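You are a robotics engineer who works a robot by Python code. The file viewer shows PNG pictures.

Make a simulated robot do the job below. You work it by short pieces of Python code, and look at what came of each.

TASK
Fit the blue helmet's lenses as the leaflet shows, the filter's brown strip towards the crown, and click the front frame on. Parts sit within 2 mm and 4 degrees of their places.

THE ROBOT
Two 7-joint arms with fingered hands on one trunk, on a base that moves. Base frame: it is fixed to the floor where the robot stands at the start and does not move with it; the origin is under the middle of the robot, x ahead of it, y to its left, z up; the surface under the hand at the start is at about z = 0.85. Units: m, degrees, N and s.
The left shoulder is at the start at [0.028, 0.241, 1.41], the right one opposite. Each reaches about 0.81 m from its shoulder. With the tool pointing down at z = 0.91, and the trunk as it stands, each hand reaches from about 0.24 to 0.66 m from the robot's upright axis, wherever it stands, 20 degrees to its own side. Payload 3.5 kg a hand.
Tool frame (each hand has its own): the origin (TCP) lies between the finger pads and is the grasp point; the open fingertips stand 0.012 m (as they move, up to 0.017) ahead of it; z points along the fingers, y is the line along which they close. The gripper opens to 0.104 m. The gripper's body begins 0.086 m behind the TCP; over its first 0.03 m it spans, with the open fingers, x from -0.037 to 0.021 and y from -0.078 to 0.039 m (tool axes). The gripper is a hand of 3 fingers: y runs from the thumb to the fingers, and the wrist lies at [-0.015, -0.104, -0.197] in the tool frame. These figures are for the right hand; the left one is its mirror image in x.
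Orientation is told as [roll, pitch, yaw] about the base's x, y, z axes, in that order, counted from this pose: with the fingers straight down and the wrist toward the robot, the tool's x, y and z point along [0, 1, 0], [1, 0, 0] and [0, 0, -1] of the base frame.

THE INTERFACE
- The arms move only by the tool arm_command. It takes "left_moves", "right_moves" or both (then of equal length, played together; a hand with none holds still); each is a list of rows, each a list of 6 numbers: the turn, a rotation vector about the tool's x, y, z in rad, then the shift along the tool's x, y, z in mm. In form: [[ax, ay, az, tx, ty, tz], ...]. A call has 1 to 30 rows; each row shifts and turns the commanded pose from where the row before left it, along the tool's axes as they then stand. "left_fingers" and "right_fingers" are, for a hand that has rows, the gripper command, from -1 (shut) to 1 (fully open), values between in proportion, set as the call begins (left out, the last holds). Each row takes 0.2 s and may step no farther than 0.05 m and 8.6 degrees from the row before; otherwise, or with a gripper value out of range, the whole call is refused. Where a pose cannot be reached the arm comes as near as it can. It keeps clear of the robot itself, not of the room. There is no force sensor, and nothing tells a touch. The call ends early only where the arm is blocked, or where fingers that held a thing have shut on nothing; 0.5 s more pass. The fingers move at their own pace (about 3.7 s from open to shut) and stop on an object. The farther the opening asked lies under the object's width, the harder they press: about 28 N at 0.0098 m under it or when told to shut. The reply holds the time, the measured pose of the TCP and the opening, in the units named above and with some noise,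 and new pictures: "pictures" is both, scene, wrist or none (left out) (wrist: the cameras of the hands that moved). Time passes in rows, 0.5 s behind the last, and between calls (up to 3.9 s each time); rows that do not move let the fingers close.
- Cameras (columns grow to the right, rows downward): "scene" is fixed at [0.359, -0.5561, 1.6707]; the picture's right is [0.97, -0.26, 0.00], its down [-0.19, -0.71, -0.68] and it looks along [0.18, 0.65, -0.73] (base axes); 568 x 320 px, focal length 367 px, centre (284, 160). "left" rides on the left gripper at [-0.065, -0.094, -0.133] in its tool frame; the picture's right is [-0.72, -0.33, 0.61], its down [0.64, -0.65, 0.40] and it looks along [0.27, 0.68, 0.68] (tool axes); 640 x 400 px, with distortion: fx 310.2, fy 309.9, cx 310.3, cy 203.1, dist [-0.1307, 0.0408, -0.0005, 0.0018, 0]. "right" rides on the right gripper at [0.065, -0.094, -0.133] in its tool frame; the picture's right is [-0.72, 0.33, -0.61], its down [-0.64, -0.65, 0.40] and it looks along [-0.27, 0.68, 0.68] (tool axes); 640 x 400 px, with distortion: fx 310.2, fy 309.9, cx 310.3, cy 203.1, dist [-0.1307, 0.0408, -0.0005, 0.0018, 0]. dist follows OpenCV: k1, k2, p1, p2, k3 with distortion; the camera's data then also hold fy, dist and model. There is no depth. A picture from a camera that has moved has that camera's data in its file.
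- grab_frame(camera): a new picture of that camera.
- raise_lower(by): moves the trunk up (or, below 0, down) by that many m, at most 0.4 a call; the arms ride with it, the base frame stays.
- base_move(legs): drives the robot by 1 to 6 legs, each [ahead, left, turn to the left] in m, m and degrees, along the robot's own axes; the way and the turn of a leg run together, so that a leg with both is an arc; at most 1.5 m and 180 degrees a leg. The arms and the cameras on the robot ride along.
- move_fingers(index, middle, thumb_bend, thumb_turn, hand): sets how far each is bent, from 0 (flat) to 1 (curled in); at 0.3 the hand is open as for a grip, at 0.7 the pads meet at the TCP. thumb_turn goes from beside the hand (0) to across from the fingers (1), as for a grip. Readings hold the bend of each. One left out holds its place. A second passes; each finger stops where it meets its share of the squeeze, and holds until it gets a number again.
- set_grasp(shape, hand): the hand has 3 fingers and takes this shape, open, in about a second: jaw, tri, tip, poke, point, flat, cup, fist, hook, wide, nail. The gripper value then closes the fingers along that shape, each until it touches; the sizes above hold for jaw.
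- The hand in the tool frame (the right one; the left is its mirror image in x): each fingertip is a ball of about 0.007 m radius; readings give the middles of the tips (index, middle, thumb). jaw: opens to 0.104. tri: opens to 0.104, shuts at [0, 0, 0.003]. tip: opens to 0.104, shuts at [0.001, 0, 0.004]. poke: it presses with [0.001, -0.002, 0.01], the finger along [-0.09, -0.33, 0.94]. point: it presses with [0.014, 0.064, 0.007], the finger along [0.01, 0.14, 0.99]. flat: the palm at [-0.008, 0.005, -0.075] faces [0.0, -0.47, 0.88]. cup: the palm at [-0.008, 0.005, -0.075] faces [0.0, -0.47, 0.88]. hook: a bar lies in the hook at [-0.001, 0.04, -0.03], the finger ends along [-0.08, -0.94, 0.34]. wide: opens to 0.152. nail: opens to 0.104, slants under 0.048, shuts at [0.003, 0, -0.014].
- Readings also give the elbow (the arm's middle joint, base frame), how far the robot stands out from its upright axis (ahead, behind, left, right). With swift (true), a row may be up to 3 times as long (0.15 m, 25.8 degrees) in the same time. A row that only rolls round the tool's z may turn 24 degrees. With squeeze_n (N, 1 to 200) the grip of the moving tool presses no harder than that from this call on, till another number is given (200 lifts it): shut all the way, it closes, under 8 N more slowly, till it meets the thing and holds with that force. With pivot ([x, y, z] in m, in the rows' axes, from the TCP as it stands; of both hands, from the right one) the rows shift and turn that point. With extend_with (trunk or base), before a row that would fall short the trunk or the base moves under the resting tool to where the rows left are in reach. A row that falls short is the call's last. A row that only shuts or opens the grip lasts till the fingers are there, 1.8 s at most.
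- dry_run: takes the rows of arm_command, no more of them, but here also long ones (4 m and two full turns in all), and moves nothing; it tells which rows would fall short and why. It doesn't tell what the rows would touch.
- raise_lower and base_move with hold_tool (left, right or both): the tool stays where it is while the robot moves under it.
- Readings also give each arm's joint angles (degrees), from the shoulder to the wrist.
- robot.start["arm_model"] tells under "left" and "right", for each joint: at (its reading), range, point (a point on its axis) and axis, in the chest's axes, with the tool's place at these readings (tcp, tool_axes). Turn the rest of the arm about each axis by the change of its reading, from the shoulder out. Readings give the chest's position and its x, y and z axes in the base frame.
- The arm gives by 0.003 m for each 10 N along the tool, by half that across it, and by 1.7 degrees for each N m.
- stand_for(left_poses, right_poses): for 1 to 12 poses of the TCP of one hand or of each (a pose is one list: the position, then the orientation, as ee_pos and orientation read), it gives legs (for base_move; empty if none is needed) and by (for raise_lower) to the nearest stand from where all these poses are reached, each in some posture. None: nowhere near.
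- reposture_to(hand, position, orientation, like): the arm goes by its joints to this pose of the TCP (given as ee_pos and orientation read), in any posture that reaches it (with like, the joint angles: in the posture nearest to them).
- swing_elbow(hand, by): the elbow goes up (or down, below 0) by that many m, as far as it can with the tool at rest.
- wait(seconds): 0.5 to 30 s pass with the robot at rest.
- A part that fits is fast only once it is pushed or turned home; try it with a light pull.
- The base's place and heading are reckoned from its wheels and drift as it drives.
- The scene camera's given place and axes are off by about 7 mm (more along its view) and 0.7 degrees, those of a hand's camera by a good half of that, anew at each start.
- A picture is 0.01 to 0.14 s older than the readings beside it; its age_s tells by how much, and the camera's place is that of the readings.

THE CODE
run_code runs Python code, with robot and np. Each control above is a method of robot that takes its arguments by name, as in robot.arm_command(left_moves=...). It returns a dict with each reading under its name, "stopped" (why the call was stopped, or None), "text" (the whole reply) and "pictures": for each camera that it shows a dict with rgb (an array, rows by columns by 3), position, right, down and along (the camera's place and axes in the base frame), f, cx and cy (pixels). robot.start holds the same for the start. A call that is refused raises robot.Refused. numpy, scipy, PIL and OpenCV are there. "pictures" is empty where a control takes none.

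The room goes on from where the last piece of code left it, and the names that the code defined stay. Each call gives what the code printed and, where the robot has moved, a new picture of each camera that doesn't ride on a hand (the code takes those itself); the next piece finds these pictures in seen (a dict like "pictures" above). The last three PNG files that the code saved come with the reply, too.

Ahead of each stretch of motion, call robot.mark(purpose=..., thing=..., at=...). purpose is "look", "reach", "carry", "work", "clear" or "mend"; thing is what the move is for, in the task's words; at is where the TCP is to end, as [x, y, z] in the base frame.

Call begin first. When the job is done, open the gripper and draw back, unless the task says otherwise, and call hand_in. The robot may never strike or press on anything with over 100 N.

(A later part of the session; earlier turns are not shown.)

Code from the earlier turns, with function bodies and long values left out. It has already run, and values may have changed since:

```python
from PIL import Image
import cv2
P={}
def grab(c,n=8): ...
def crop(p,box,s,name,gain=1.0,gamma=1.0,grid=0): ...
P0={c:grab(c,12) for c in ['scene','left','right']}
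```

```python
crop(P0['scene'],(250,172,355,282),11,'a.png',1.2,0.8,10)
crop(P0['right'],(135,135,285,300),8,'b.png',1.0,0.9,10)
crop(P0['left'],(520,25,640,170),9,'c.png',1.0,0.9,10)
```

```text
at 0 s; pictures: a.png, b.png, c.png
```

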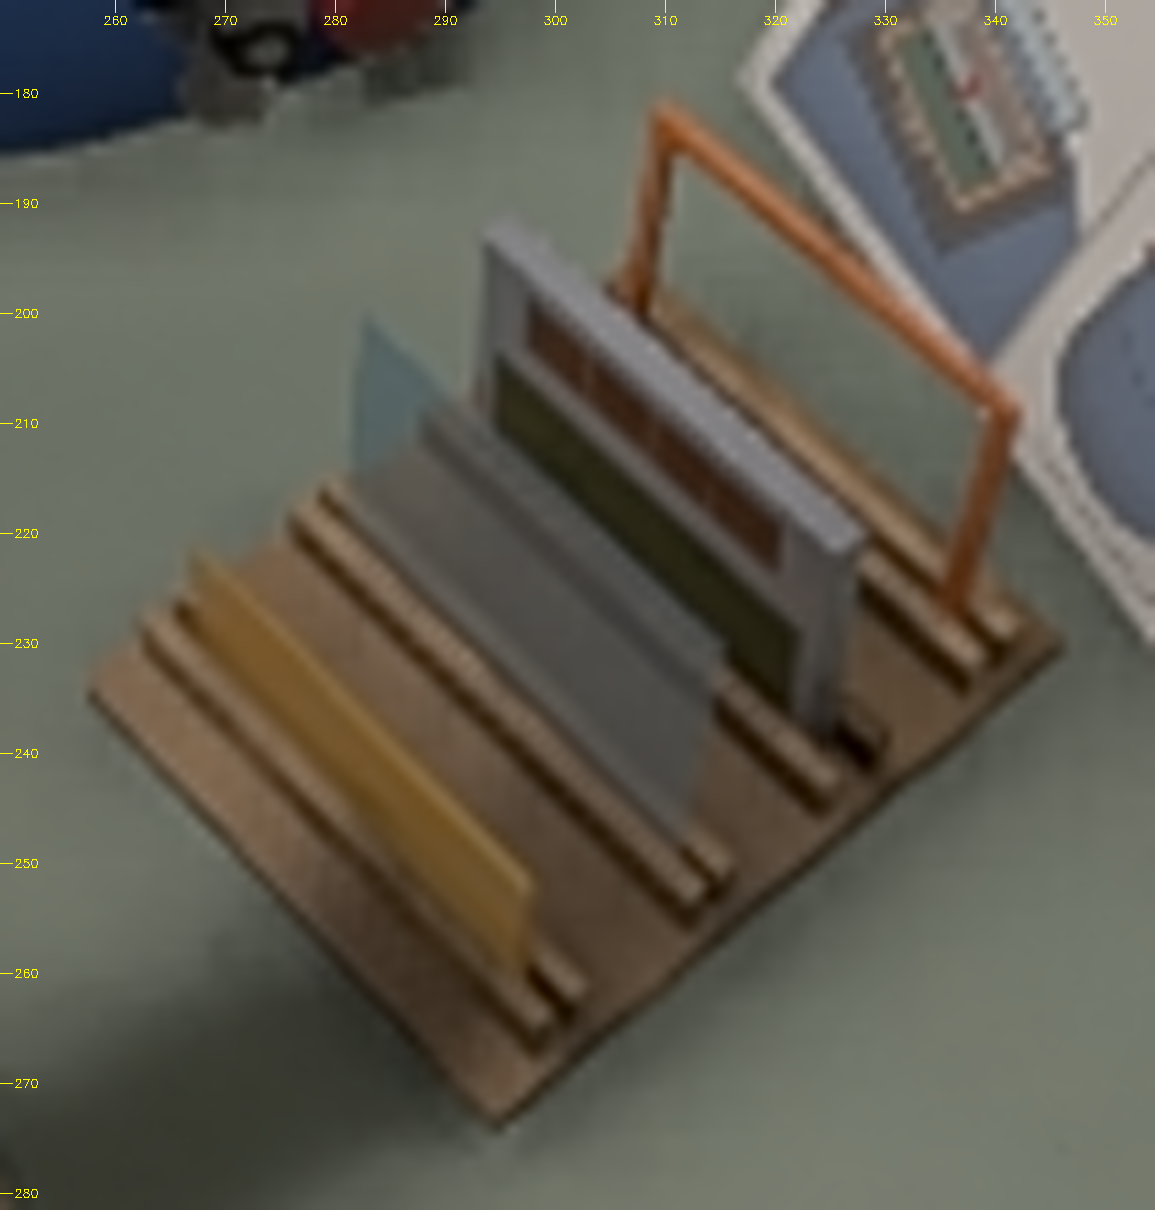

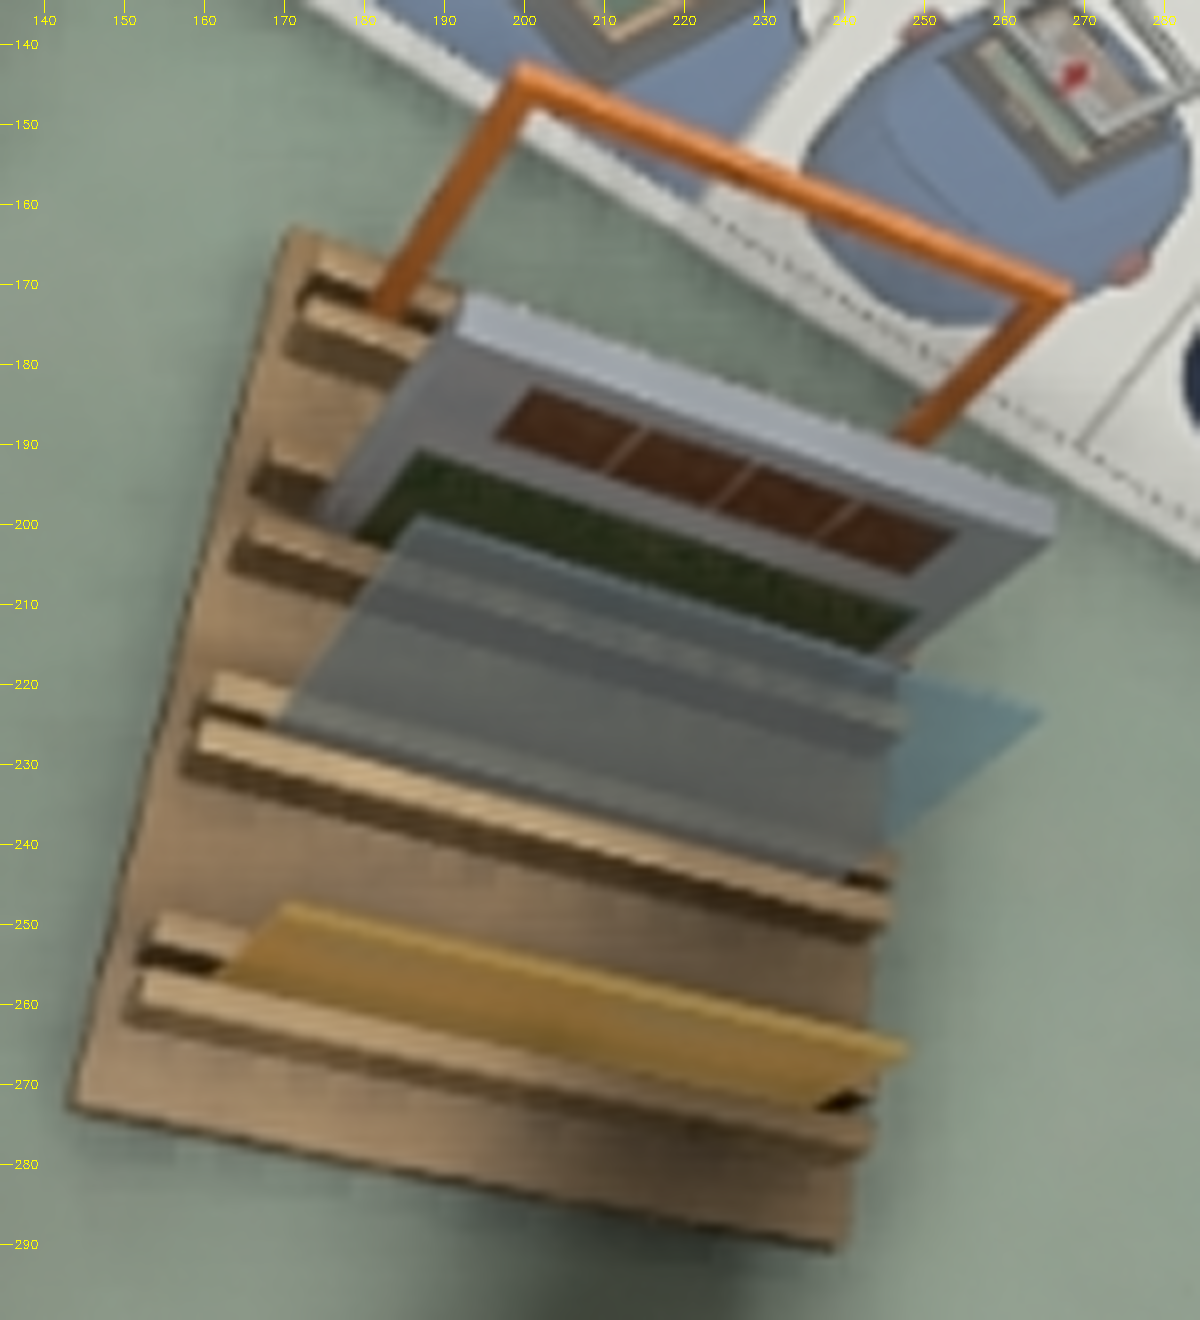

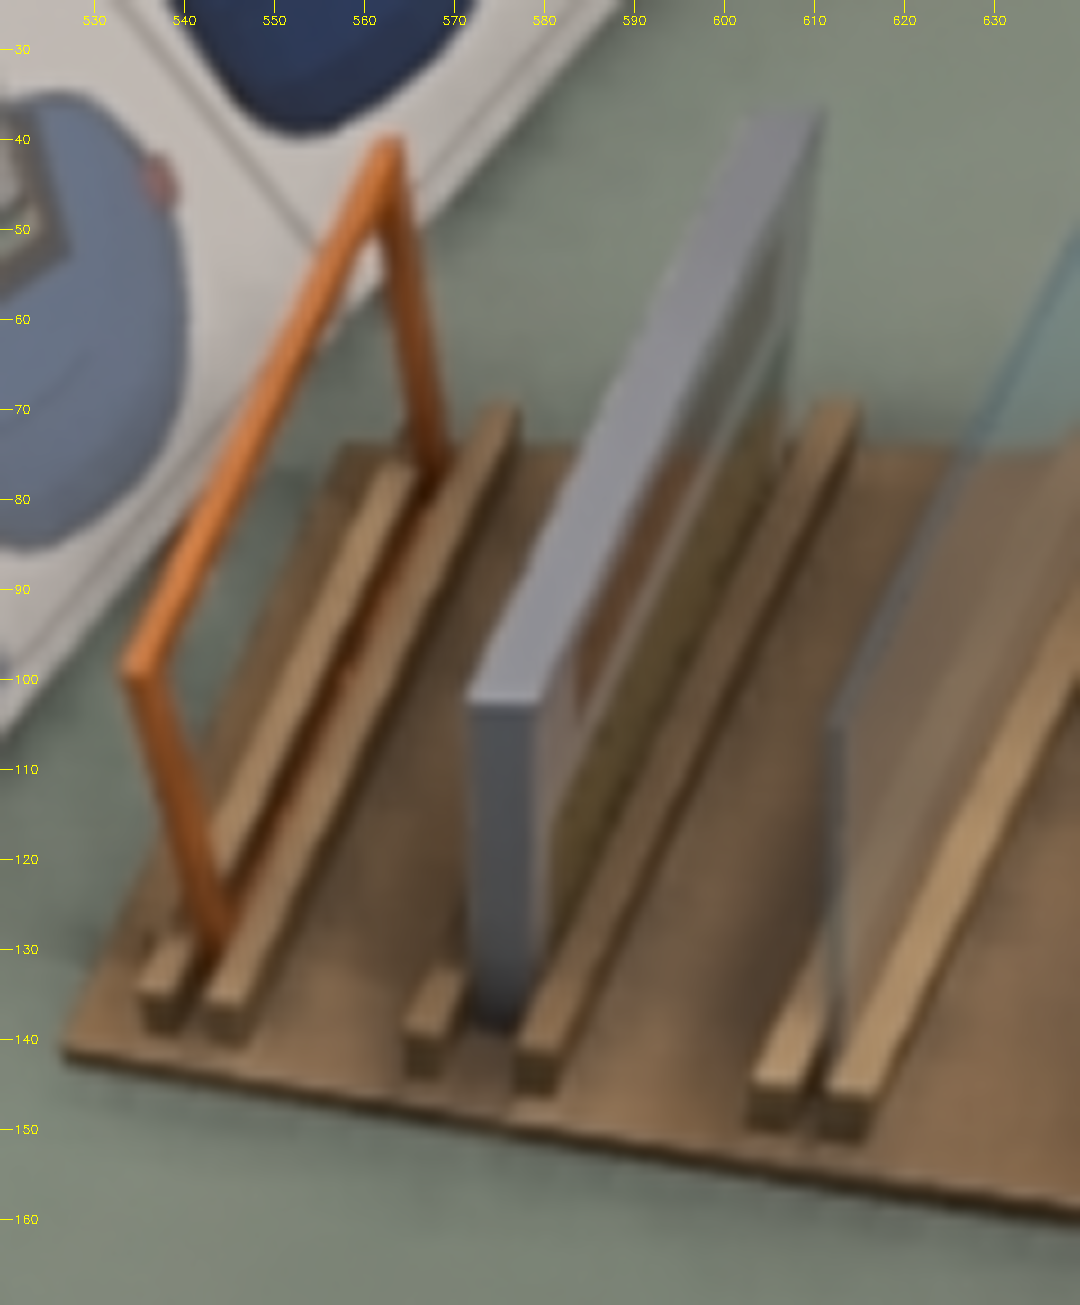

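```python
from scipy.spatial.transform import Rotation as Rot
from scipy.optimize import least_squares
np.set_printoptions(precision=4,suppress=True,linewidth=160)
def camR(p): 
    R=np.array([p['right'],p['down'],p['along']]).T
    u,s,vt=np.linalg.svd(R); return u@vt
def campose(p,d=None):
    R=camR(p); t=np.array(p['position'],float)
    if d is not None:
        t=t+R@d[3:6]; R=R@Rot.from_rotvec(d[:3]).as_matrix()
    return R,t
def proj(p,X,d=None):
    R,t=campose(p,d); X=np.atleast_2d(X)
    c=(X-t)@R; x=c[:,0]/c[:,2]; y=c[:,1]/c[:,2]
    if 'dist' in p:
        k1,k2,p1,p2,k3=p['dist']; r2=x*x+y*y; k=1+k1*r2+k2*r2*r2
        x,y=x*k+2*p1*x*y+p2*(r2+2*x*x), y*k+p1*(r2+2*y*y)+2*p2*x*y
        return np.c_[p['f']*x+p['cx'],p['fy']*y+p['cy']]
    return np.c_[p['f']*x+p['cx']-0.5,p['f']*y+p['cy']-0.5]
def ray(p,uv,d=None):
    R,t=campose(p,d)
    if 'dist' in p:
        K=np.array([[p['f'],0,p['cx']],[0,p['fy'],p['cy']],[0,0,1]])
        xy=cv2.undistortPointsIter(np.array([[uv]],float),K,np.array(p['dist']),None,None,(3,100,1e-9))[0,0]
    else: xy=[(uv[0]+.5-p['cx'])/p['f'],(uv[1]+.5-p['cy'])/p['f']]
    v=R@np.array([xy[0],xy[1],1]); return t,v/np.linalg.norm(v)
def onz(p,uv,z,d=None):
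    t,v=ray(p,uv,d); return t+v*(z-t[2])/v[2]
def tri(rs):
    A=np.zeros((3,3));b=np.zeros(3)
    for t,v in rs:
        M=np.eye(3)-np.outer(v,v);A+=M;b+=M@t
    return np.linalg.solve(A,b)
def C(x0,y0,s): return lambda X,Y:(x0+(X+.5)/s-.5,y0+(Y+.5)/s-.5)
s1,r1,l1=C(205,90,9),C(0,0,7),C(375,155,9)
s2,r2,l2=C(250,172,11),C(135,135,8),C(520,25,9)
s3,r3,l3=C(310,80,6),C(160,0,5),C(355,0,5)
obs={
'fl_FR':dict(scene=s1(748,380),right=r1(711,340)),
'fl_NR':dict(right=r1(222,709),left=l1(1298,500)),
'fl_NL':dict(scene=s1(236,228),left=l1(632,1244)),
'w_FR':dict(scene=s1(720,335),right=r1(657,257),left=l1(628,135)),
'w_NR':dict(right=r1(200,571),left=l1(1199,470)),
'w_NL':dict(scene=s1(250,203),left=l1(592,1152)),
'w_FL':dict(scene=s1(555,105),left=l1(115,718)),
'n_top':dict(right=r1(375,88),left=l1(463,362)),
'n_bot':dict(right=r1(375,157),left=l1(487,397)),
'fr_FL':dict(scene=s1(1215,299),right=r1(937,124)),
'fr_NL':dict(scene=s1(955,401),left=l1(213,378)),
'fr_FR':dict(right=r1(1353,422),left=l3(243,634)),
'fr_NR':dict(right=r1(1170,628),left=l3(433,729)),
'fr_iNL':dict(scene=s1(1014,411),right=r1(779,314),left=l1(208,290)),
'rk_NL':dict(scene=s2(87,685),right=r2(70,1100)),
'rk_NR':dict(scene=s2(497,1122),right=r2(840,1245)),
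'rk_FR':dict(scene=s2(1063,640),left=l2(340,445)),
'rk_FL':dict(right=r2(290,228),left=l2(62,1045)),
'f_NL':dict(scene=s2(485,235),right=r2(455,332),left=l2(540,702)),
'f_NR':dict(scene=s2(843,555),right=r2(1053,537),left=l2(826,108)),
'f_FL':dict(scene=s2(510,217),right=r2(468,293),left=l2(468,700)),
'g_L':dict(scene=s2(665,108),right=r2(522,68),left=l2(135,668)),
'g_R':dict(scene=s2(1012,408),right=r2(1070,293),left=l2(390,138)),
'c_L':dict(scene=s2(368,312),right=r2(418,515),left=l2(833,722)),
'c_R':dict(scene=s2(725,648),right=r2(1045,714)),
'a_L':dict(scene=s2(197,548),right=r2(287,907)),
'a_R':dict(scene=s2(532,885),right=r2(908,1050)),
'lf_BL':dict(scene=s3(44,598),right=r3(14,640),left=l3(650,745)),
'lf_TL':dict(scene=s3(411,53),left=l3(30,124)),
'lf_TR':dict(scene=s3(1297,852),right=r3(1463,668)),
}
names=list(obs); cams=['scene','left','right']
X0=np.array([tri([ray(P0[c],uv) for c,uv in obs[n].items()]) for n in names])
sig={'scene':[.007]*3+[.004,.004,.007],'left':[.004]*3+[.0023,.0023,.004],'right':[.004]*3+[.0023,.0023,.004]}
def res(v):
    D={c:v[6*i:6*i+6] for i,c in enumerate(cams)}; X=v[18:].reshape(-1,3); r=[]
    for n,x in zip(names,X):
        for c,uv in obs[n].items(): r+=list((proj(P0[c],x,D[c])[0]-uv)/0.4)
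    for c in cams: r+=list(D[c]/sig[c])
    return np.array(r)
o=least_squares(res,np.r_[np.zeros(18),X0.ravel()])
D={c:o.x[6*i:6*i+6] for i,c in enumerate(cams)}; XP=dict(zip(names,o.x[18:].reshape(-1,3)))
print(D,o.cost)
for n in names: print(n,XP[n],[np.round(proj(P0[c],XP[n],D[c])[0]-uv,1) for c,uv in obs[n].items()])
print('lf_BR',onz(P0['scene'],s3(648,1415),0.85,D['scene']))
```

```text
{'scene': array([-0.0124,  0.0047,  0.0028, -0.0002,  0.0052,  0.0095]), 'left': array([ 0.0036, -0.0031,  0.0037, -0.0025, -0.0008, -0.0015]), 'right': array([ 0.0006, -0.0016, -0.0079,  0.    ,  0.001 , -0.0006])} 16.99055170983693
fl_FR [0.5626 0.1399 0.9692] [array([-0. ,  0.2]), array([ 0. , -0.1])]
fl_NR [0.453  0.1183 0.967 ] [array([ 0., -0.]), array([0., 0.])]
fl_NL [0.425  0.2482 0.9701] [array([-0.2,  0.2]), array([-0.1, -0.1])]
w_FR [0.5555 0.1468 0.9837] [array([-0.1,  0.1]), array([-0.,  0.]), array([-0.1, -0.1])]
w_NR [0.4583 0.1269 0.983 ] [array([-0.1,  0.1]), array([-0.1, -0.2])]
w_NL [0.4327 0.2434 0.9849] [array([ 0.7, -0.5]), array([0.2, 0.2])]
w_FL [0.5325 0.2639 0.9838] [array([-0.2,  0.2]), array([-0.1, -0.1])]
n_top [0.5432 0.1881 0.9831] [array([-0.,  0.]), array([-0., -0.])]
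n_bot [0.5441 0.1887 0.9692] [array([ 0.1, -0. ]), array([0. , 0.1])]
fr_FL [0.7681 0.2474 0.8584] [array([-0. ,  0.2]), array([ 0. , -0.1])]
fr_NL [0.6636 0.2268 0.8543] [array([-0.,  0.]), array([-0., -0.])]
fr_FR [0.795  0.1225 0.8577] [array([-0.,  0.]), array([-0., -0.])]
fr_NR [0.6901 0.1005 0.856 ] [array([-0.2,  0.1]), array([-0.1, -0.2])]
fr_iNL [0.6815 0.2154 0.8559] [array([ 0. , -0.1]), array([-0.,  0.]), array([0., 0.])]
rk_NL [ 0.4247 -0.0745  0.8487] [array([ 0.1, -0.1]), array([-0. ,  0.1])]
rk_NR [ 0.4849 -0.2006  0.8503] [array([ 0.1, -0.1]), array([-0. ,  0.1])]
rk_FR [ 0.6442 -0.1235  0.8517] [array([ 0.4, -0.3]), array([0.2, 0.2])]
rk_FL [0.5829 0.002  0.8513] [array([ 0.1, -0.1]), array([0.1, 0.2])]
f_NL [ 0.5256 -0.0425  0.9431] [array([-0.3, -0.1]), array([0.3, 0.1]), array([-0.1,  0.2])]
f_NR [ 0.5744 -0.1412  0.9426] [array([-0.2, -0.1]), array([0. , 0.2]), array([-0.2, -0.1])]
f_FL [ 0.5338 -0.039   0.9419] [array([ 0.2, -0. ]), array([-0. , -0.1]), array([0.2, 0.1])]
g_L [ 0.5756 -0.0193  0.943 ] [array([-0.1, -0. ]), array([0.1, 0. ]), array([-0.,  0.])]
g_R [ 0.6224 -0.117   0.9434] [array([ 0.3, -0. ]), array([-0.2, -0.2]), array([0.3, 0. ])]
c_L [ 0.4954 -0.057   0.9434] [array([-0.1,  0.2]), array([-0., -0.]), array([-0. , -0.1])]
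c_R [ 0.5433 -0.1566  0.943 ] [array([-0.2,  0.2]), array([ 0. , -0.2])]
a_L [ 0.4506 -0.0803  0.904 ] [array([-0.,  0.]), array([ 0., -0.])]
a_R [ 0.4974 -0.1773  0.9041] [array([-0.1,  0.1]), array([ 0. , -0.1])]
lf_BL [0.6259 0.0537 0.8489] [array([ 0. , -0.3]), array([-0.1,  0.3]), array([-0.1, -0.1])]
lf_TL [0.7737 0.0849 1.1124] [array([-0.1,  0.1]), array([-0.1, -0. ])]
lf_TR [ 0.8601 -0.3297  1.1119] [array([-0.,  0.]), array([ 0., -0.])]
lf_BR [ 0.7124 -0.361   0.85  ]
at 0 s; pictures: none, as the robot has not moved
```

```python
for nm,c,uv in [('table front','right',(0,270)),('table front R','right',(341,392)),('table front','left',(530,399)),('table front','left',(639,294)),('table FL','left',(318,218)),('table L','left',(480,399))]:
    print(nm,onz(P0[c],uv,0.847,D[c]))
AM=robot.start['arm_model']
R0=np.array([[0,1,0],[1,0,0],[0,0,-1.]]).T
def rpy2R(o): return Rot.from_euler('xyz',o,degrees=True).as_matrix()@R0
def R2rpy(R): return Rot.from_matrix(R@R0.T).as_euler('xyz',degrees=True)
def Rz(a): return Rot.from_euler('z',a,degrees=True).as_matrix()
def Ry(a): return Rot.from_euler('y',a,degrees=True).as_matrix()
def Rx(a): return Rot.from_euler('x',a,degrees=True).as_matrix()
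S=robot.start
def fk(h,q,st=None):
    st=st or S
    m=AM[h]; R=np.eye(3); t=np.zeros(3); pts=[]
    for i in range(7):
        p=np.array(m['point'][i]); a=np.array(m['axis'][i]); a/=np.linalg.norm(a)
        pts.append(R@p+t)
        Ri=Rot.from_rotvec(a*np.radians(q[i]-m['at'][i])).as_matrix()
        t=t+R@(p-Ri@p); R=R@Ri
    Rc=np.array(st['chest axes']).T; tc=np.array(st['chest position'])
    return Rc@(R@np.array(m['tcp'])+t)+tc, Rc@R@np.array(m['tool_axes']).T, np.array(pts)@Rc.T+tc
def ik(h,p,R,q0,st=None):
    rg=np.array(AM[h]['range']); q0=np.clip(q0,rg[:,0]+.01,rg[:,1]-.01)
    def f(q):
        pp,RR,_=fk(h,q,st)
        return np.r_[(pp-p)*1000,Rot.from_matrix(RR@R.T).as_rotvec()*300,(q-q0)*0.01]
    o=least_squares(f,q0,bounds=(rg[:,0],rg[:,1]))
    return o.x,np.linalg.norm(o.fun[:6])
for h in ['left','right']: print(fk(h,S[h+'_joint angles']))
hy=11.6; ry=25.9
Hc=(XP['w_FR']+XP['w_NR']+XP['w_NL']+XP['w_FL'])/4; print(Hc)
Fc=(XP['fr_FR']+XP['fr_NR']+XP['fr_NL']+XP['fr_FL'])/4; print(Fc)
print(ik('left',Hc,Rz(hy)@R0,S['left_joint angles']))
for al in [30,45,60]:
  for n in ['a_R','g_R']:
    R=Rz(ry)@Rx(90-al)@R0
    p=XP[n]+Rz(ry)@[0,.016,-.013]
    print(al,n,R[:,2],ik('right',p,R,S['right_joint angles']))
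print(robot.stand_for(left_poses=[list(Fc)+[0,0,hy]]))
print(robot.stand_for(left_poses=[list(Hc)+[0,0,hy]],right_poses=[list(XP[n]+Rz(ry)@[0,.016,-.013])+list(R2rpy(Rz(ry)@Rx(45)@R0)) for n in ['a_R','g_R']]))
```

```text
table front [0.3374 0.0431 0.847 ]
table front R [ 0.4416 -0.4449  0.847 ]
table front [0.2915 0.2544 0.847 ]
table front [0.3289 0.0753 0.847 ]
table FL [0.7674 0.4006 0.847 ]
table L [0.3172 0.3089 0.847 ]
(array([0.3934, 0.2632, 1.2264]), array([[-0.0015,  1.0001,  0.0007],
       [ 1.    ,  0.0015,  0.0002],
       [ 0.0002,  0.0007, -1.0001]]), array([[0.0272, 0.1737, 1.4096],
       [0.0272, 0.2407, 1.4096],
       [0.0627, 0.296 , 1.3473],
       [0.1714, 0.4211, 1.2134],
       [0.2273, 0.3815, 1.2773],
       [0.2888, 0.2782, 1.4235],
       [0.3219, 0.2782, 1.3796]]))
(array([ 0.3871, -0.1332,  1.1496]), array([[ 0.0008,  1.0001,  0.0008],
       [ 1.    , -0.0008, -0.0002],
       [-0.0002,  0.0008, -1.0001]]), array([[ 0.0272, -0.1733,  1.4096],
       [ 0.0272, -0.2403,  1.4096],
       [ 0.0511, -0.2411,  1.3223],
       [ 0.1328, -0.2321,  1.1257],
       [ 0.1966, -0.2003,  1.1864],
       [ 0.2825, -0.1482,  1.3468],
       [ 0.3156, -0.1482,  1.3029]]))
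[0.4948 0.1953 0.9839]
[0.7292 0.1743 0.8566]
(array([ 22.2778,  21.2106, -33.9444,  95.9527,   2.7514, -75.516 ,  46.8435]), np.float64(0.002480350764662001))
30 a_R [-0.3783  0.779  -0.5   ] (array([ 42.4841,   8.4044,  33.7187,  11.3471,  48.6165, -73.6533, -55.6812]), np.float64(42.58414830404207))
30 g_R [-0.3783  0.779  -0.5   ] (array([ 51.3603,   2.7771,  21.2238,  11.3358,  54.9955, -62.6377, -44.4128]), np.float64(93.63250691039224))
45 a_R [-0.3089  0.6361 -0.7071] (array([ 44.4944,   7.2744,  29.2716,  11.3942,  44.9142, -66.1589, -59.4997]), np.float64(8.380112878462846))
45 g_R [-0.3089  0.6361 -0.7071] (array([ 53.6146,   1.0234,  19.5998,  11.3425,  46.1245, -56.2934, -46.8135]), np.float64(65.54454135952425))
60 a_R [-0.2184  0.4498 -0.866 ] (array([ 28.2715,   1.957 ,  13.6855,  48.2208,  43.7322, -66.3047, -44.4992]), np.float64(0.010579161912749192))
60 g_R [-0.2184  0.4498 -0.866 ] (array([ 55.2737,  -1.12  ,  13.656 ,  11.353 ,  39.8009, -48.8281, -46.5436]), np.float64(38.79830858639352))
{'stopped': None, 'text': 'legs: [[0.075, 0.0, 0.0]]\nby: -0.3', 'legs': [[0.075, 0.0, 0.0]], 'by': -0.3, 'pictures': {}}
{'stopped': None, 'text': 'legs: []\nby: -0.4', 'legs': [], 'by': -0.4, 'pictures': {}}
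at 0 s; pictures: scene
```

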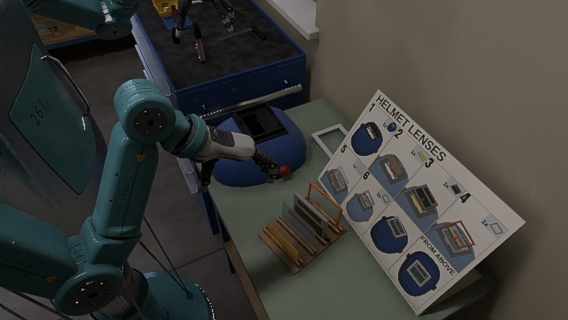

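```python
s0=C(0,0,3); w0=C(0,0,2)
def T2(a,b): return tri([ray(P0['scene'],s0(*a),D['scene']),ray(P0['left'],w0(*b),D['left'])])
he=T2((905,262),(612,494)); p1=T2((857,246),(600,545)); p2=T2((612,320),(806,796))
print(he,p1,p2)
n=np.cross(p1-p2,[0,0,1]); n/=np.linalg.norm(n)
for uv in [(530,272),(917,162)]:
    t,v=ray(P0['scene'],s0(*uv),D['scene']); print(t+v*((p1-t)@n)/(v@n))
# plate frame: columns = (u: towards top edge/crown, v: left, n: face normal)
def Rr_of(Rp,al):   # right tool for a pinch at the top right corner
    return Rp@Ry(90)@Rx(90-al)@R0
def Rl_of(Rp): return Rp@R0
def mkS(dz,dx=0):
    s=dict(S); s['chest position']=list(np.array(S['chest position'])+[dx,0,dz]); return s
for dz,dx in [(-.15,0),(-.2,0),(-.15,.07),(-.2,.07),(-.15,.1)]:
    s=mkS(dz,dx); print('dz',dz,dx)
    ql,e=ik('left',Hc,Rz(hy)@R0,S['left_joint angles'],s); print(' helmet',ql.round(),round(e,1),fk('left',ql,s)[2][3])
    q,e=ik('left',Hc+[0,0,.08],Rz(hy)@R0,ql,s); print(' helmet+',q.round(),round(e,1),fk('left',q,s)[2][3])
    q,e=ik('left',Fc,Rz(hy)@R0,ql,s); print(' frame',q.round(),round(e,1),fk('left',q,s)[2][3])
    for al in [45,60]:
      for nn in ['a_R','g_R']:
        q,e=ik('right',XP[nn]+Rz(ry)@[0,.016,-.013],Rr_of(Rz(ry)@Ry(-90),al),S['right_joint angles'],s); print(' ',al,nn,q.round(),round(e,1),fk('right',q,s)[2][3])
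```

```text
[0.7009 0.4449 0.8732] [0.6512 0.4766 0.8828] [0.3572 0.3847 0.9078]
[0.2886 0.3633 0.9993]
[0.7277 0.5005 0.9659]
dz -0.15 0
 helmet [  35.   23.  -31.  112.   13. -101.   45.] 0.0 [0.2065 0.3467 1.0395]
 helmet+ [  46.   21.  -28.  114.   18. -113.   43.] 0.0 [0.2452 0.3381 1.073 ]
 frame [ 66.  -4. -28.  11.   4. -38.  33.] 47.1 [0.3101 0.207  1.1564]
  45 a_R [ 30.   1.  20.  70.  47. -93. -24.] 0.0 [ 0.197  -0.2547  1.0091]
  45 g_R [ 66.   2.  22.  11.  38. -69. -35.] 10.9 [ 0.3116 -0.2616  1.1573]
  60 a_R [ 26.   2.  11.  84.  40. -89. -20.] 0.0 [ 0.1769 -0.2552  0.9966]
  60 g_R [ 57.  -2.   9.  37.  34. -73. -25.] 0.0 [ 0.2913 -0.2347  1.1113]
dz -0.2 0
 helmet [  42.   23.  -30.  113.   17. -108.   44.] 0.0 [0.2309 0.3447 1.0108]
 helmet+ [  59.   28.  -36.  113.   32. -115.   52.] 0.0 [0.2706 0.3672 1.0807]
 frame [ 71.  -4. -27.  11.   7. -43.  30.] 33.5 [0.3174 0.2059 1.1297]
  45 a_R [  32.    0.   20.   79.   46. -100.  -16.] 0.0 [ 0.2039 -0.2515  0.9638]
  45 g_R [ 67.   1.  19.  20.  39. -76. -28.] 0.1 [ 0.3135 -0.2561  1.1119]
  60 a_R [ 28.   1.  11.  90.  39. -97. -15.] 0.0 [ 0.1899 -0.2538  0.9544]
  60 g_R [ 57.  -2.   8.  47.  33. -80. -19.] 0.0 [ 0.2925 -0.2328  1.0635]
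dz -0.15 0.07
 helmet [  27.   27.  -31.  128.   12. -108.   49.] 0.0 [0.24   0.3653 1.0231]
 helmet+ [  50.   37.  -42.  130.   34. -115.   65.] 0.0 [0.301  0.4064 1.1085]
 frame [ 56.   3. -36.  35.   9. -53.  37.] 0.0 [0.3576 0.238  1.1046]
  45 a_R [ 17.  -2.  22.  91.  49. -99. -20.] 0.0 [ 0.2049 -0.2422  0.9764]
  45 g_R [ 41.  -3.  15.  60.  42. -87. -19.] 0.0 [ 0.3123 -0.2321  1.0464]
  60 a_R [ 13.   1.  12. 102.  42. -94. -17.] 0.0 [ 0.1849 -0.2511  0.9698]
  60 g_R [ 37.  -3.   6.  73.  35. -85. -15.] 0.0 [ 0.2978 -0.2288  1.0329]
dz -0.2 0.07
 helmet [  38.   31.  -34.  130.   22. -115.   55.] 0.0 [0.2776 0.3808 1.0104]
 helmet+ [  66.   41.  -49.  129.   48. -115.   73.] 0.0 [0.3231 0.4228 1.1221]
 frame [ 58.   8. -42.  48.  15. -63.  40.] 0.0 [0.3606 0.2629 1.0614]
  45 a_R [  20.   -2.   22.   98.   49. -106.  -12.] 0.0 [ 0.2179 -0.2393  0.9317]
  45 g_R [ 43.  -4.  15.  68.  42. -93. -12.] 0.0 [ 0.3184 -0.2287  1.003 ]
  60 a_R [  17.    0.   13.  108.   42. -102.  -12.] 0.0 [ 0.204  -0.2487  0.9262]
  60 g_R [ 40.  -3.   6.  78.  34. -92. -10.] 0.0 [ 0.3097 -0.2267  0.9941]
dz -0.15 0.1
 helmet [  24.   29.  -31.  134.   11. -111.   51.] 0.0 [0.2543 0.372  1.0178]
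 helmet+ [  53.   42.  -47.  137.   39. -115.   74.] 0.0 [0.3266 0.4276 1.1288]
 frame [ 48.   8. -37.  54.   8. -62.  41.] 0.0 [0.3621 0.2661 1.0699]
  45 a_R [  12.   -3.   22.   98.   51. -101.  -19.] 0.0 [ 0.2086 -0.2372  0.9678]
  45 g_R [ 34.  -4.  15.  72.  43. -91. -16.] 0.0 [ 0.3156 -0.2262  1.0227]
  60 a_R [  7.   0.  13. 109.  43. -96. -17.] 0.0 [ 0.1877 -0.2491  0.9629]
  60 g_R [ 31.  -3.   5.  83.  35. -89. -13.] 0.0 [ 0.3031 -0.2275  1.0132]
at 0 s; pictures: none, as the robot has not moved
```

```python
crop(P0['scene'],(120,0,330,200),6,'a.png',1.0,0.6,10)
crop(P0['left'],(100,230,490,400),4,'b.png',1.0,0.6,20)
```

```text
at 0 s; pictures: a.png, b.png
```

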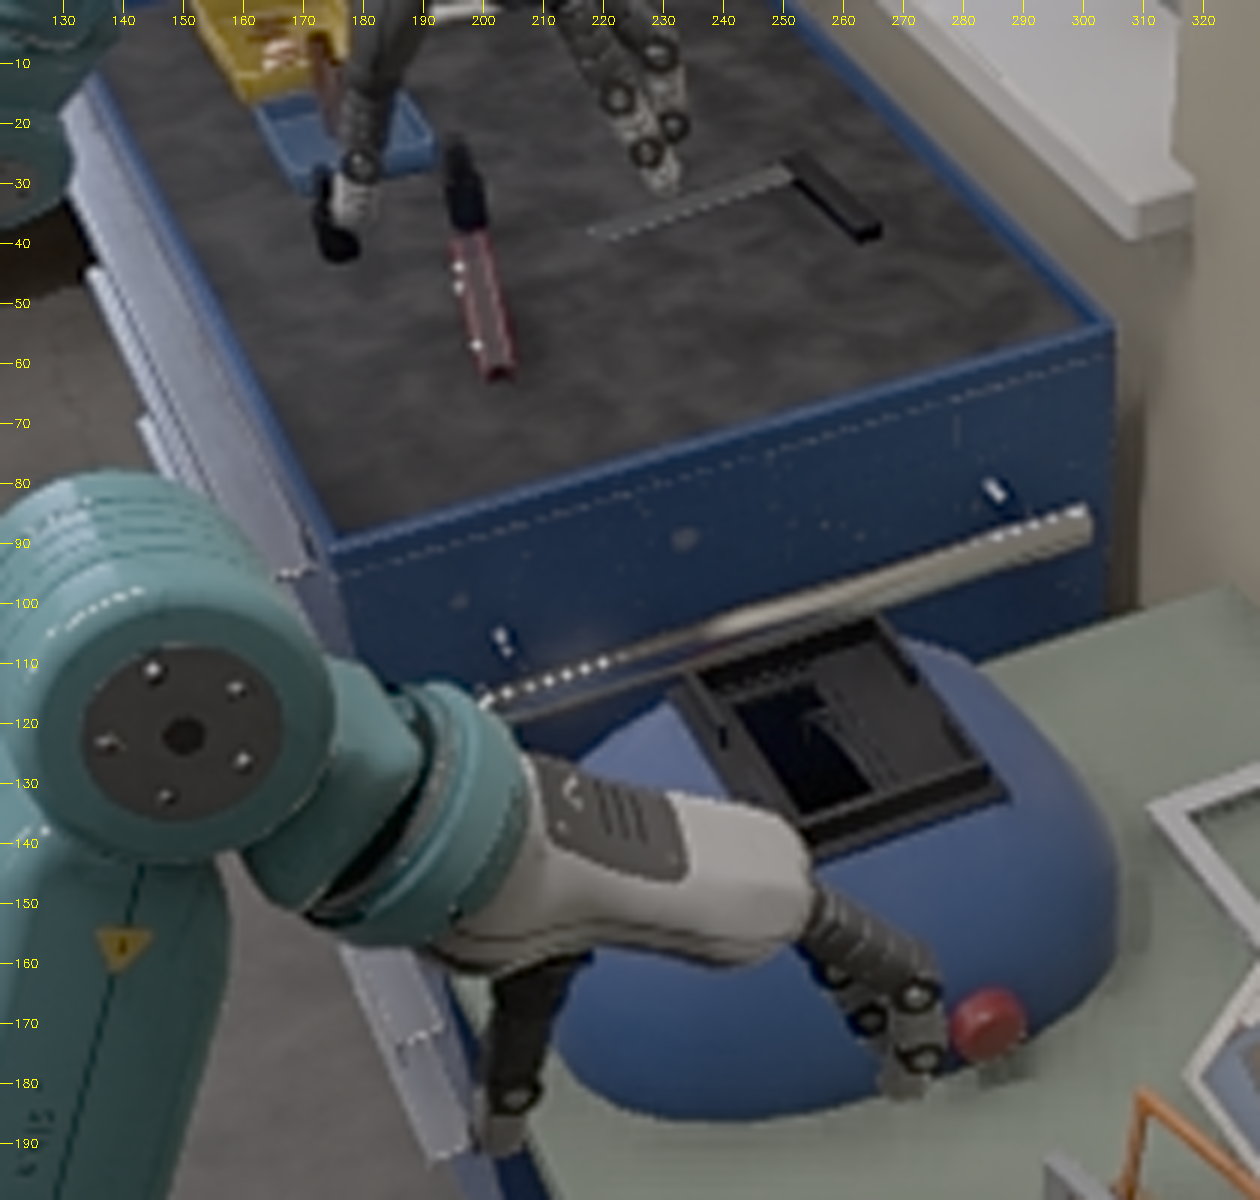

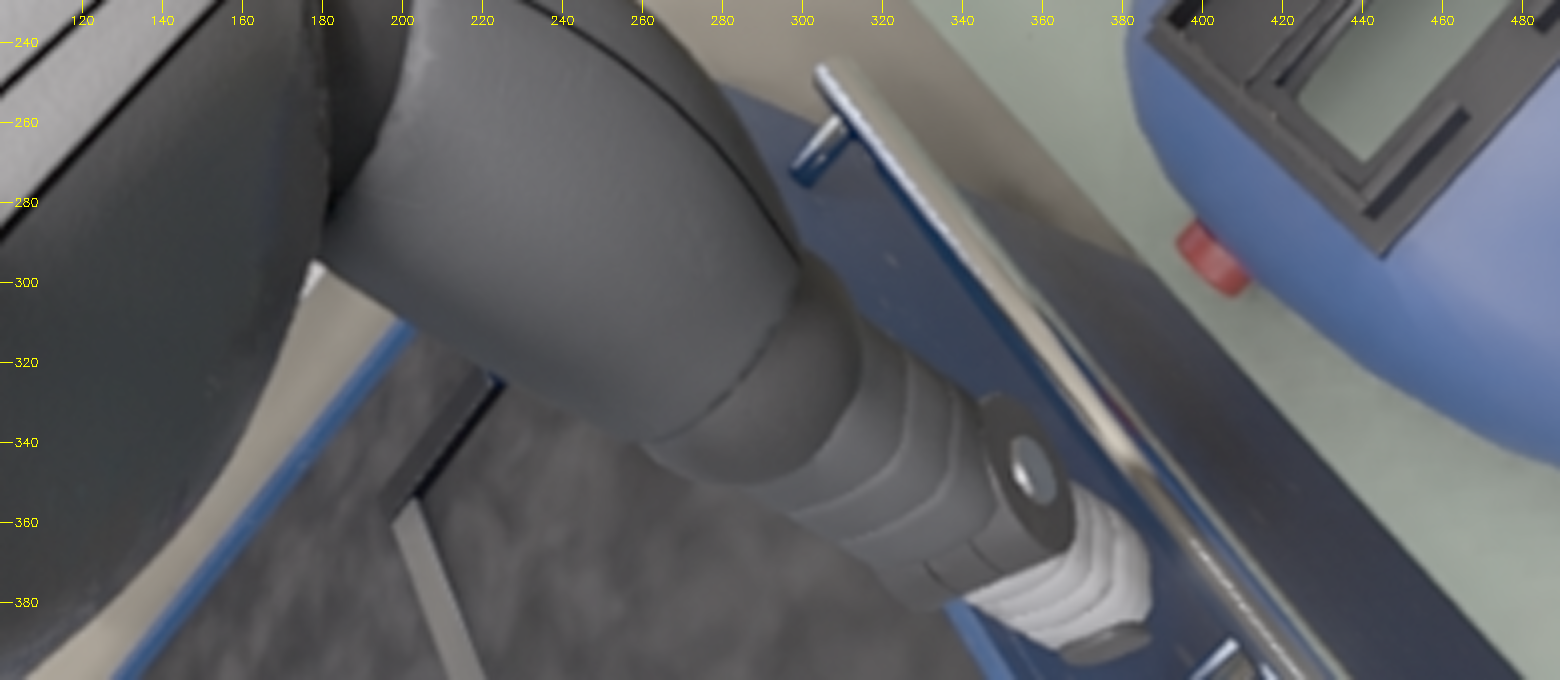

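```python
sa=C(120,0,6); la=C(100,230,4)
q=tri([ray(P0['scene'],sa(793,180),D['scene']),ray(P0['left'],la(414,500),D['left'])]); print(q)
for uv in [(328,548),(1115,322),(85,70)]: print(onz(P0['scene'],sa(*uv),q[2]+.005,D['scene']))
print(onz(P0['left'],la(1010,678),q[2]+.005,D['left']))
import itertools
s=mkS(-.17,0)
qh,_=ik('left',Hc+[0,0,.04],Rz(hy)@R0,S['left_joint angles'],s)
out=[]
for al in [45,55]:
  qr0,_=ik('right',XP['f_NR']+Rz(ry)@[0,.016,.03],Rr_of(Rz(ry)@Ry(-90),al),S['right_joint angles'],s)
  print(al,qr0.round(),qh.round())
  for pc in [(0.52,0.0,1.06),(0.52,0.06,1.08),(0.48,0.02,1.06)]:
    for yw in [-30,-15,0,15]:
      for tl in [-90,-70,-50,-30]:
        Rp=Rz(yw)@Ry(tl); pc=np.array(pc)
        qr,er=ik('right',pc+Rp@[.032,-.039,0],Rr_of(Rp,al),qr0,s)
        ql,el=ik('left',pc,Rl_of(Rp),qh,s)
        if er<.5 and el<.5: out.append((np.abs(qr-qr0).sum()+np.abs(ql-qh).sum(),al,tuple(pc),yw,tl,qr.round(),ql.round(),fk('left',ql,s)[2][3].round(2),fk('right',qr,s)[2][3].round(2)))
out.sort(key=lambda x:x[0])
for o in out[:25]: print(round(o[0]),o[1],np.array(o[2]),*o[3:])
```

```text
[0.5865 0.7203 0.9597]
[0.2786 0.41   0.9647]
[0.7294 0.5047 0.9647]
[0.1601 0.9755 0.9647]
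[0.3784 0.4265 0.9647]
45 [ 49.  -1.  17.  58.  42. -93. -15.] [  43.   23.  -30.  114.   17. -110.   44.]
55 [ 47.  -1.  11.  67.  38. -92. -14.] [  43.   23.  -30.  114.   17. -110.   44.]
231 45 [0.52 0.   1.06] -15 -30 [  61.   -5.    1.   61.   38. -115.   72.] [ 44.  12. -50. 114.  -2. -79.  43.] [0.24 0.28 1.03] [ 0.3  -0.22  1.11]
239 45 [0.52 0.06 1.08] -15 -30 [  65.  -17.   11.   57.   21. -115.   70.] [ 42.  19. -42. 121.   6. -80.  38.] [0.23 0.32 1.03] [ 0.3  -0.16  1.14]
245 55 [0.52 0.   1.06] -15 -30 [  70.   -5.   -3.   46.   36. -115.   63.] [ 44.  12. -50. 114.  -2. -79.  43.] [0.24 0.28 1.03] [ 0.32 -0.21  1.16]
251 55 [0.52 0.06 1.08] -30 -30 [  61.   -9.   -8.   67.   37. -115.   89.] [ 40.  23. -34. 118.  25. -68.  22.] [0.22 0.34 1.03] [ 0.3  -0.19  1.12]
258 55 [0.52 0.06 1.08] -15 -30 [  75.  -15.   10.   39.   20. -113.   62.] [ 42.  19. -42. 121.   6. -80.  38.] [0.23 0.32 1.03] [ 0.32 -0.16  1.19]
262 45 [0.52 0.   1.06] -30 -30 [  51.   -3.   -2.   82.   38. -115.   91.] [ 42.  16. -43. 113.  16. -67.  28.] [0.23 0.31 1.03] [ 0.27 -0.22  1.07]
263 45 [0.48 0.02 1.06] 0 -30 [  65.   -3.  -10.   53.   49. -115.   65.] [ 44.   9. -58. 120. -16. -99.  54.] [0.24 0.27 1.03] [ 0.31 -0.22  1.13]
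269 45 [0.48 0.02 1.06] -15 -30 [  54.   -0.  -10.   77.   51. -115.   85.] [ 40.  16. -50. 124.  -3. -84.  44.] [0.23 0.3  1.02] [ 0.28 -0.23  1.08]
272 55 [0.48 0.02 1.06] -15 -30 [  62.    2.  -19.   65.   56. -115.   79.] [ 40.  16. -50. 124.  -3. -84.  44.] [0.23 0.3  1.02] [ 0.3  -0.24  1.12]
283 45 [0.52 0.06 1.08] -30 -30 [  54.  -14.   -1.   80.   29. -115.   92.] [ 40.  23. -34. 118.  25. -68.  22.] [0.22 0.34 1.03] [ 0.28 -0.17  1.08]
285 55 [0.48 0.02 1.06] 0 -30 [  74.   -6.  -12.   36.   44. -115.   53.] [ 44.   9. -58. 120. -16. -99.  54.] [0.24 0.27 1.03] [ 0.32 -0.2   1.18]
287 45 [0.48 0.02 1.06] 15 -50 [  63.  -10.   -1.   60.   35. -115.   40.] [  46.    6.  -75.  110.  -45. -105.   70.] [0.24 0.25 1.03] [ 0.3  -0.19  1.13]
288 45 [0.52 0.   1.06] 0 -30 [  82.   -6.    8.   17.   28. -105.   46.] [ 47.   6. -56. 109. -14. -93.  55.] [0.26 0.25 1.04] [ 0.33 -0.21  1.22]
293 45 [0.52 0.06 1.08] 0 -50 [  65.  -19.   10.   61.   16. -111.   48.] [ 38.  19. -58. 120. -33. -78.  61.] [0.22 0.32 1.02] [ 0.3  -0.14  1.14]
295 55 [0.48 0.02 1.06] -30 -30 [  53.    4.  -17.   84.   54. -115.   98.] [ 37.  21. -42. 124.  15. -71.  30.] [0.21 0.33 1.02] [ 0.28 -0.25  1.07]
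295 45 [0.48 0.02 1.06] -30 -30 [  46.   -0.   -9.   94.   46. -115.  102.] [ 37.  21. -42. 124.  15. -71.  30.] [0.21 0.33 1.02] [ 0.26 -0.23  1.04]
297 55 [0.48 0.02 1.06] 15 -50 [  69.   -9.   -8.   53.   35. -115.   36.] [  46.    6.  -75.  110.  -45. -105.   70.] [0.24 0.25 1.03] [ 0.31 -0.19  1.15]
299 55 [0.52 0.   1.06] -15 -50 [  59.   -5.   -8.   76.   31. -115.   64.] [ 34.  17. -55. 116. -28. -60.  57.] [0.2  0.31 1.  ] [ 0.3  -0.21  1.1 ]
299 55 [0.52 0.06 1.08] -15 -50 [  62.  -17.   -2.   70.   17. -115.   62.] [ 30.  24. -45. 123. -19. -57.  50.] [0.18 0.34 1.  ] [ 0.29 -0.15  1.12]
301 45 [0.52 0.   1.06] 0 -50 [  62.  -14.   12.   66.   18. -115.   43.] [ 42.  11. -66. 110. -38. -81.  67.] [0.23 0.27 1.02] [ 0.3  -0.17  1.12]
301 55 [0.52 0.   1.06] 0 -50 [  67.  -12.    6.   57.   18. -115.   39.] [ 42.  11. -66. 110. -38. -81.  67.] [0.23 0.27 1.02] [ 0.31 -0.18  1.14]
304 55 [0.52 0.06 1.08] 0 -50 [  72.  -18.    4.   49.   17. -111.   44.] [ 38.  19. -58. 120. -33. -78.  61.] [0.22 0.32 1.02] [ 0.31 -0.15  1.17]
305 45 [0.52 0.06 1.08] 15 -50 [  82.  -14.    6.   25.   27. -100.   33.] [ 46.  12. -67. 112. -40. -98.  67.] [0.25 0.28 1.03] [ 0.32 -0.17  1.22]
306 55 [0.48 0.02 1.06] 0 -50 [  61.   -3.  -15.   73.   43. -115.   58.] [ 38.  15. -68. 120. -40. -86.  65.] [0.22 0.29 1.01] [ 0.3  -0.22  1.11]
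315 45 [0.48 0.02 1.06] 0 -50 [  54.   -6.   -6.   80.   38. -115.   59.] [ 38.  15. -68. 120. -40. -86.  65.] [0.22 0.29 1.01] [ 0.28 -0.2   1.08]
at 0 s; pictures: none, as the robot has not moved
```

```python
def mkS(dz,dx=0,dy=0,hd=0):
    s=dict(S); s['chest position']=list(np.array(S['chest position'])+[dx,dy,dz]); s['chest axes']=(Rz(hd)@np.array(S['chest axes']).T).T; return s
qnL=np.array([30,20,-25,100,5,-80,40.]); qnR=np.array([30,10,0,90,30,-80,10.])
def show(nm,h,p,R,s):
    q,e=ik(h,p,R,qnL if h=='left' else qnR,s); print('  ',nm,q.round(),round(e,1),fk(h,q,s)[2][3].round(2))
for cfg in [(-.12,.08,-.08,0),(-.14,.07,-.08,0),(-.14,.07,-.05,0)]:
    s=mkS(*cfg); print(cfg)
    show('helmet','left',Hc,Rz(hy)@R0,s); show('helmet+','left',Hc+[0,0,.05],Rz(hy)@R0,s); show('frame','left',Fc,Rz(hy)@R0,s)
    al=55
    for nn in ['a_R','g_R']: show(nn,'right',XP[nn]+Rz(ry)@[0,.016,-.013],Rr_of(Rz(ry)@Ry(-90),al),s)
    for pc,yw,tl in [((.55,-.02,1.04),-10,-45),((.55,-.02,1.04),5,-45),((.55,-.02,1.04),12,-60),((.55,.0,1.05),0,-35)]:
        Rp=Rz(yw)@Ry(tl); pc=np.array(pc)
        show(f'HO R {yw} {tl}','right',pc+Rp@[.032,-.039,0],Rr_of(Rp,al),s); show('HO L','left',pc,Rl_of(Rp),s)
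# base outline from the scene picture, and the table's under-frame
for uv in [(640,950),(625,890),(580,845),(500,817)]:
    print([np.linalg.norm(onz(P0['scene'],s0(*uv),z,D['scene'])[:2]).round(3) for z in (.15,.2,.25,.3)])
```

```text
(-0.12, 0.08, -0.08, 0)
   helmet [ 12.  33. -14. 129.  16. -97.  39.] 0.0 [0.18 0.32 1.04]
   helmet+ [  20.   33.  -12.  132.   20. -107.   38.] 0.0 [0.22 0.32 1.05]
   frame [ 51.   9. -26.  37.  10. -49.  27.] 0.0 [0.35 0.19 1.11]
   a_R [  9.   6.  -5.  98.  47. -77.  -7.] 0.0 [ 0.18 -0.35  1.  ]
   g_R [ 35.  -4.  -6.  67.  41. -73.  -9.] 0.0 [ 0.3  -0.3   1.06]
   HO R -10 -45 [  47.  -16.   -4.   77.   19. -114.   57.] 0.0 [ 0.34 -0.23  1.11]
   HO L [ 11.  18. -44. 124. -34. -54.  49.] 0.0 [0.18 0.23 1.  ]
   HO R 5 -45 [  57.  -14.   -6.   58.   26. -111.   44.] 0.0 [ 0.37 -0.24  1.15]
   HO L [ 17.  13. -54. 118. -50. -74.  60.] 0.0 [0.21 0.2  1.01]
   HO R 12 -60 [  51.  -13.   -9.   73.   26. -107.   35.] 0.0 [ 0.35 -0.25  1.12]
   HO L [ 22.  14. -67. 107. -70. -81.  79.] 0.0 [0.23 0.21 1.01]
   HO R 0 -35 [  64.  -16.   -3.   44.   26. -110.   51.] 0.0 [ 0.38 -0.23  1.18]
   HO L [ 19.  15. -45. 126. -29. -77.  46.] 0.0 [0.22 0.22 1.01]
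(-0.14, 0.07, -0.08, 0)
   helmet [  17.   33.  -14.  128.   18. -100.   38.] 0.0 [0.19 0.32 1.03]
   helmet+ [  25.   32.  -12.  130.   22. -110.   38.] 0.0 [0.23 0.32 1.04]
   frame [ 53.   9. -26.  36.  10. -50.  25.] 0.0 [0.35 0.19 1.11]
   a_R [ 12.   6.  -5.  99.  47. -80.  -4.] 0.0 [ 0.18 -0.35  0.98]
   g_R [ 38.  -4.  -6.  66.  41. -75.  -7.] 0.0 [ 0.3  -0.3   1.05]
   HO R -10 -45 [  51.  -16.   -3.   74.   19. -115.   57.] 0.0 [ 0.34 -0.23  1.11]
   HO L [ 14.  17. -43. 124. -30. -57.  46.] 0.0 [0.19 0.23 0.99]
   HO R 5 -45 [  62.  -14.   -5.   54.   26. -111.   44.] 0.0 [ 0.37 -0.24  1.15]
   HO L [ 20.  11. -52. 119. -47. -75.  56.] 0.0 [0.21 0.2  0.99]
   HO R 12 -60 [  55.  -13.   -9.   70.   27. -108.   36.] 0.0 [ 0.35 -0.25  1.12]
   HO L [ 24.  13. -65. 109. -68. -81.  75.] 0.0 [0.22 0.2  1.  ]
   HO R 0 -35 [  69.  -16.   -2.   38.   27. -109.   50.] 0.0 [ 0.38 -0.24  1.19]
   HO L [ 22.  14. -44. 126. -26. -80.  44.] 0.0 [0.22 0.21 1.  ]
(-0.14, 0.07, -0.05, 0)
   helmet [  19.   29.  -19.  128.   14. -103.   40.] 0.0 [0.21 0.33 1.02]
   helmet+ [  27.   28.  -17.  131.   18. -113.   39.] 0.0 [0.24 0.32 1.04]
   frame [ 54.   6. -27.  36.   8. -51.  29.] 0.0 [0.35 0.21 1.11]
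   a_R [ 12.   8.  -1.  99.  50. -82.  -7.] 0.0 [ 0.18 -0.33  0.98]
   g_R [ 38.  -1.  -4.  67.  43. -77.  -9.] 0.0 [ 0.3  -0.28  1.04]
   HO R -10 -45 [  51.   -8.   -8.   77.   30. -115.   61.] 0.0 [ 0.34 -0.24  1.1 ]
   HO L [ 17.  13. -47. 121. -34. -60.  48.] 0.0 [0.2  0.24 0.99]
   HO R 5 -45 [  60.  -11.   -4.   58.   28. -114.   42.] 0.0 [ 0.37 -0.23  1.14]
   HO L [ 23.   8. -56. 115. -49. -78.  58.] 0.0 [0.22 0.21 0.99]
   HO R 12 -60 [  54.  -10.   -7.   73.   29. -110.   34.] 0.0 [ 0.35 -0.23  1.11]
   HO L [ 26.   8. -68. 104. -68. -83.  76.] 0.0 [0.24 0.21 1.  ]
   HO R 0 -35 [  67.  -13.   -2.   44.   28. -113.   49.] 0.0 [ 0.38 -0.22  1.17]
   HO L [ 25.  10. -48. 122. -29. -82.  46.] 0.0 [0.23 0.22 1.  ]
[np.float64(0.228), np.float64(0.231), np.float64(0.237), np.float64(0.243)]
[np.float64(0.242), np.float64(0.238), np.float64(0.236), np.float64(0.236)]
[np.float64(0.248), np.float64(0.235), np.float64(0.224), np.float64(0.216)]
[np.float64(0.264), np.float64(0.241), np.float64(0.219), np.float64(0.198)]
at 0 s; pictures: none, as the robot has not moved
```

```python
rs=[robot.grab_frame(camera='left') for i in range(5)]
print(rs[0].keys())
for r in rs: p=r['pictures']['left']; print(p['position'],p['along'],p['age_s'],p['rgb'][100,100])
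for h in ['left','right']:
    R=rpy2R(S[h+'_orientation']); print(R.T@(P0[h]['position']-S[h+'_ee_pos']),R.T@camR(P0[h]))
import time
print(repr(P0['left']['position'][0]),repr(S['left_ee_pos']))
```

```text
dict_keys(['stopped', 'text', 'taken', 'pictures'])
[0.2986 0.196  1.3587] [ 0.6831  0.2682 -0.6793] 0.047 [169 158 140]
[0.2986 0.196  1.3587] [ 0.6831  0.2682 -0.6793] 0.047 [153 144 127]
[0.2986 0.196  1.3587] [ 0.6831  0.2682 -0.6793] 0.047 [156 146 129]
[0.2986 0.196  1.3587] [ 0.6831  0.2682 -0.6793] 0.047 [148 139 122]
[0.2986 0.196  1.3587] [ 0.6831  0.2682 -0.6793] 0.047 [162 152 134]
[-0.0662 -0.0956 -0.1317] [[-0.7191  0.6411  0.2682]
 [-0.3284 -0.6536  0.6819]
 [ 0.6124  0.4022  0.6805]]
[ 0.0655 -0.0955 -0.1315] [[-0.7206 -0.6386 -0.2699]
 [ 0.3237 -0.6541  0.6836]
 [-0.6131  0.4053  0.6781]]
np.float64(0.2986) [0.3944, 0.2622, 1.2272]
at 0 s; pictures: none, as the robot has not moved
```

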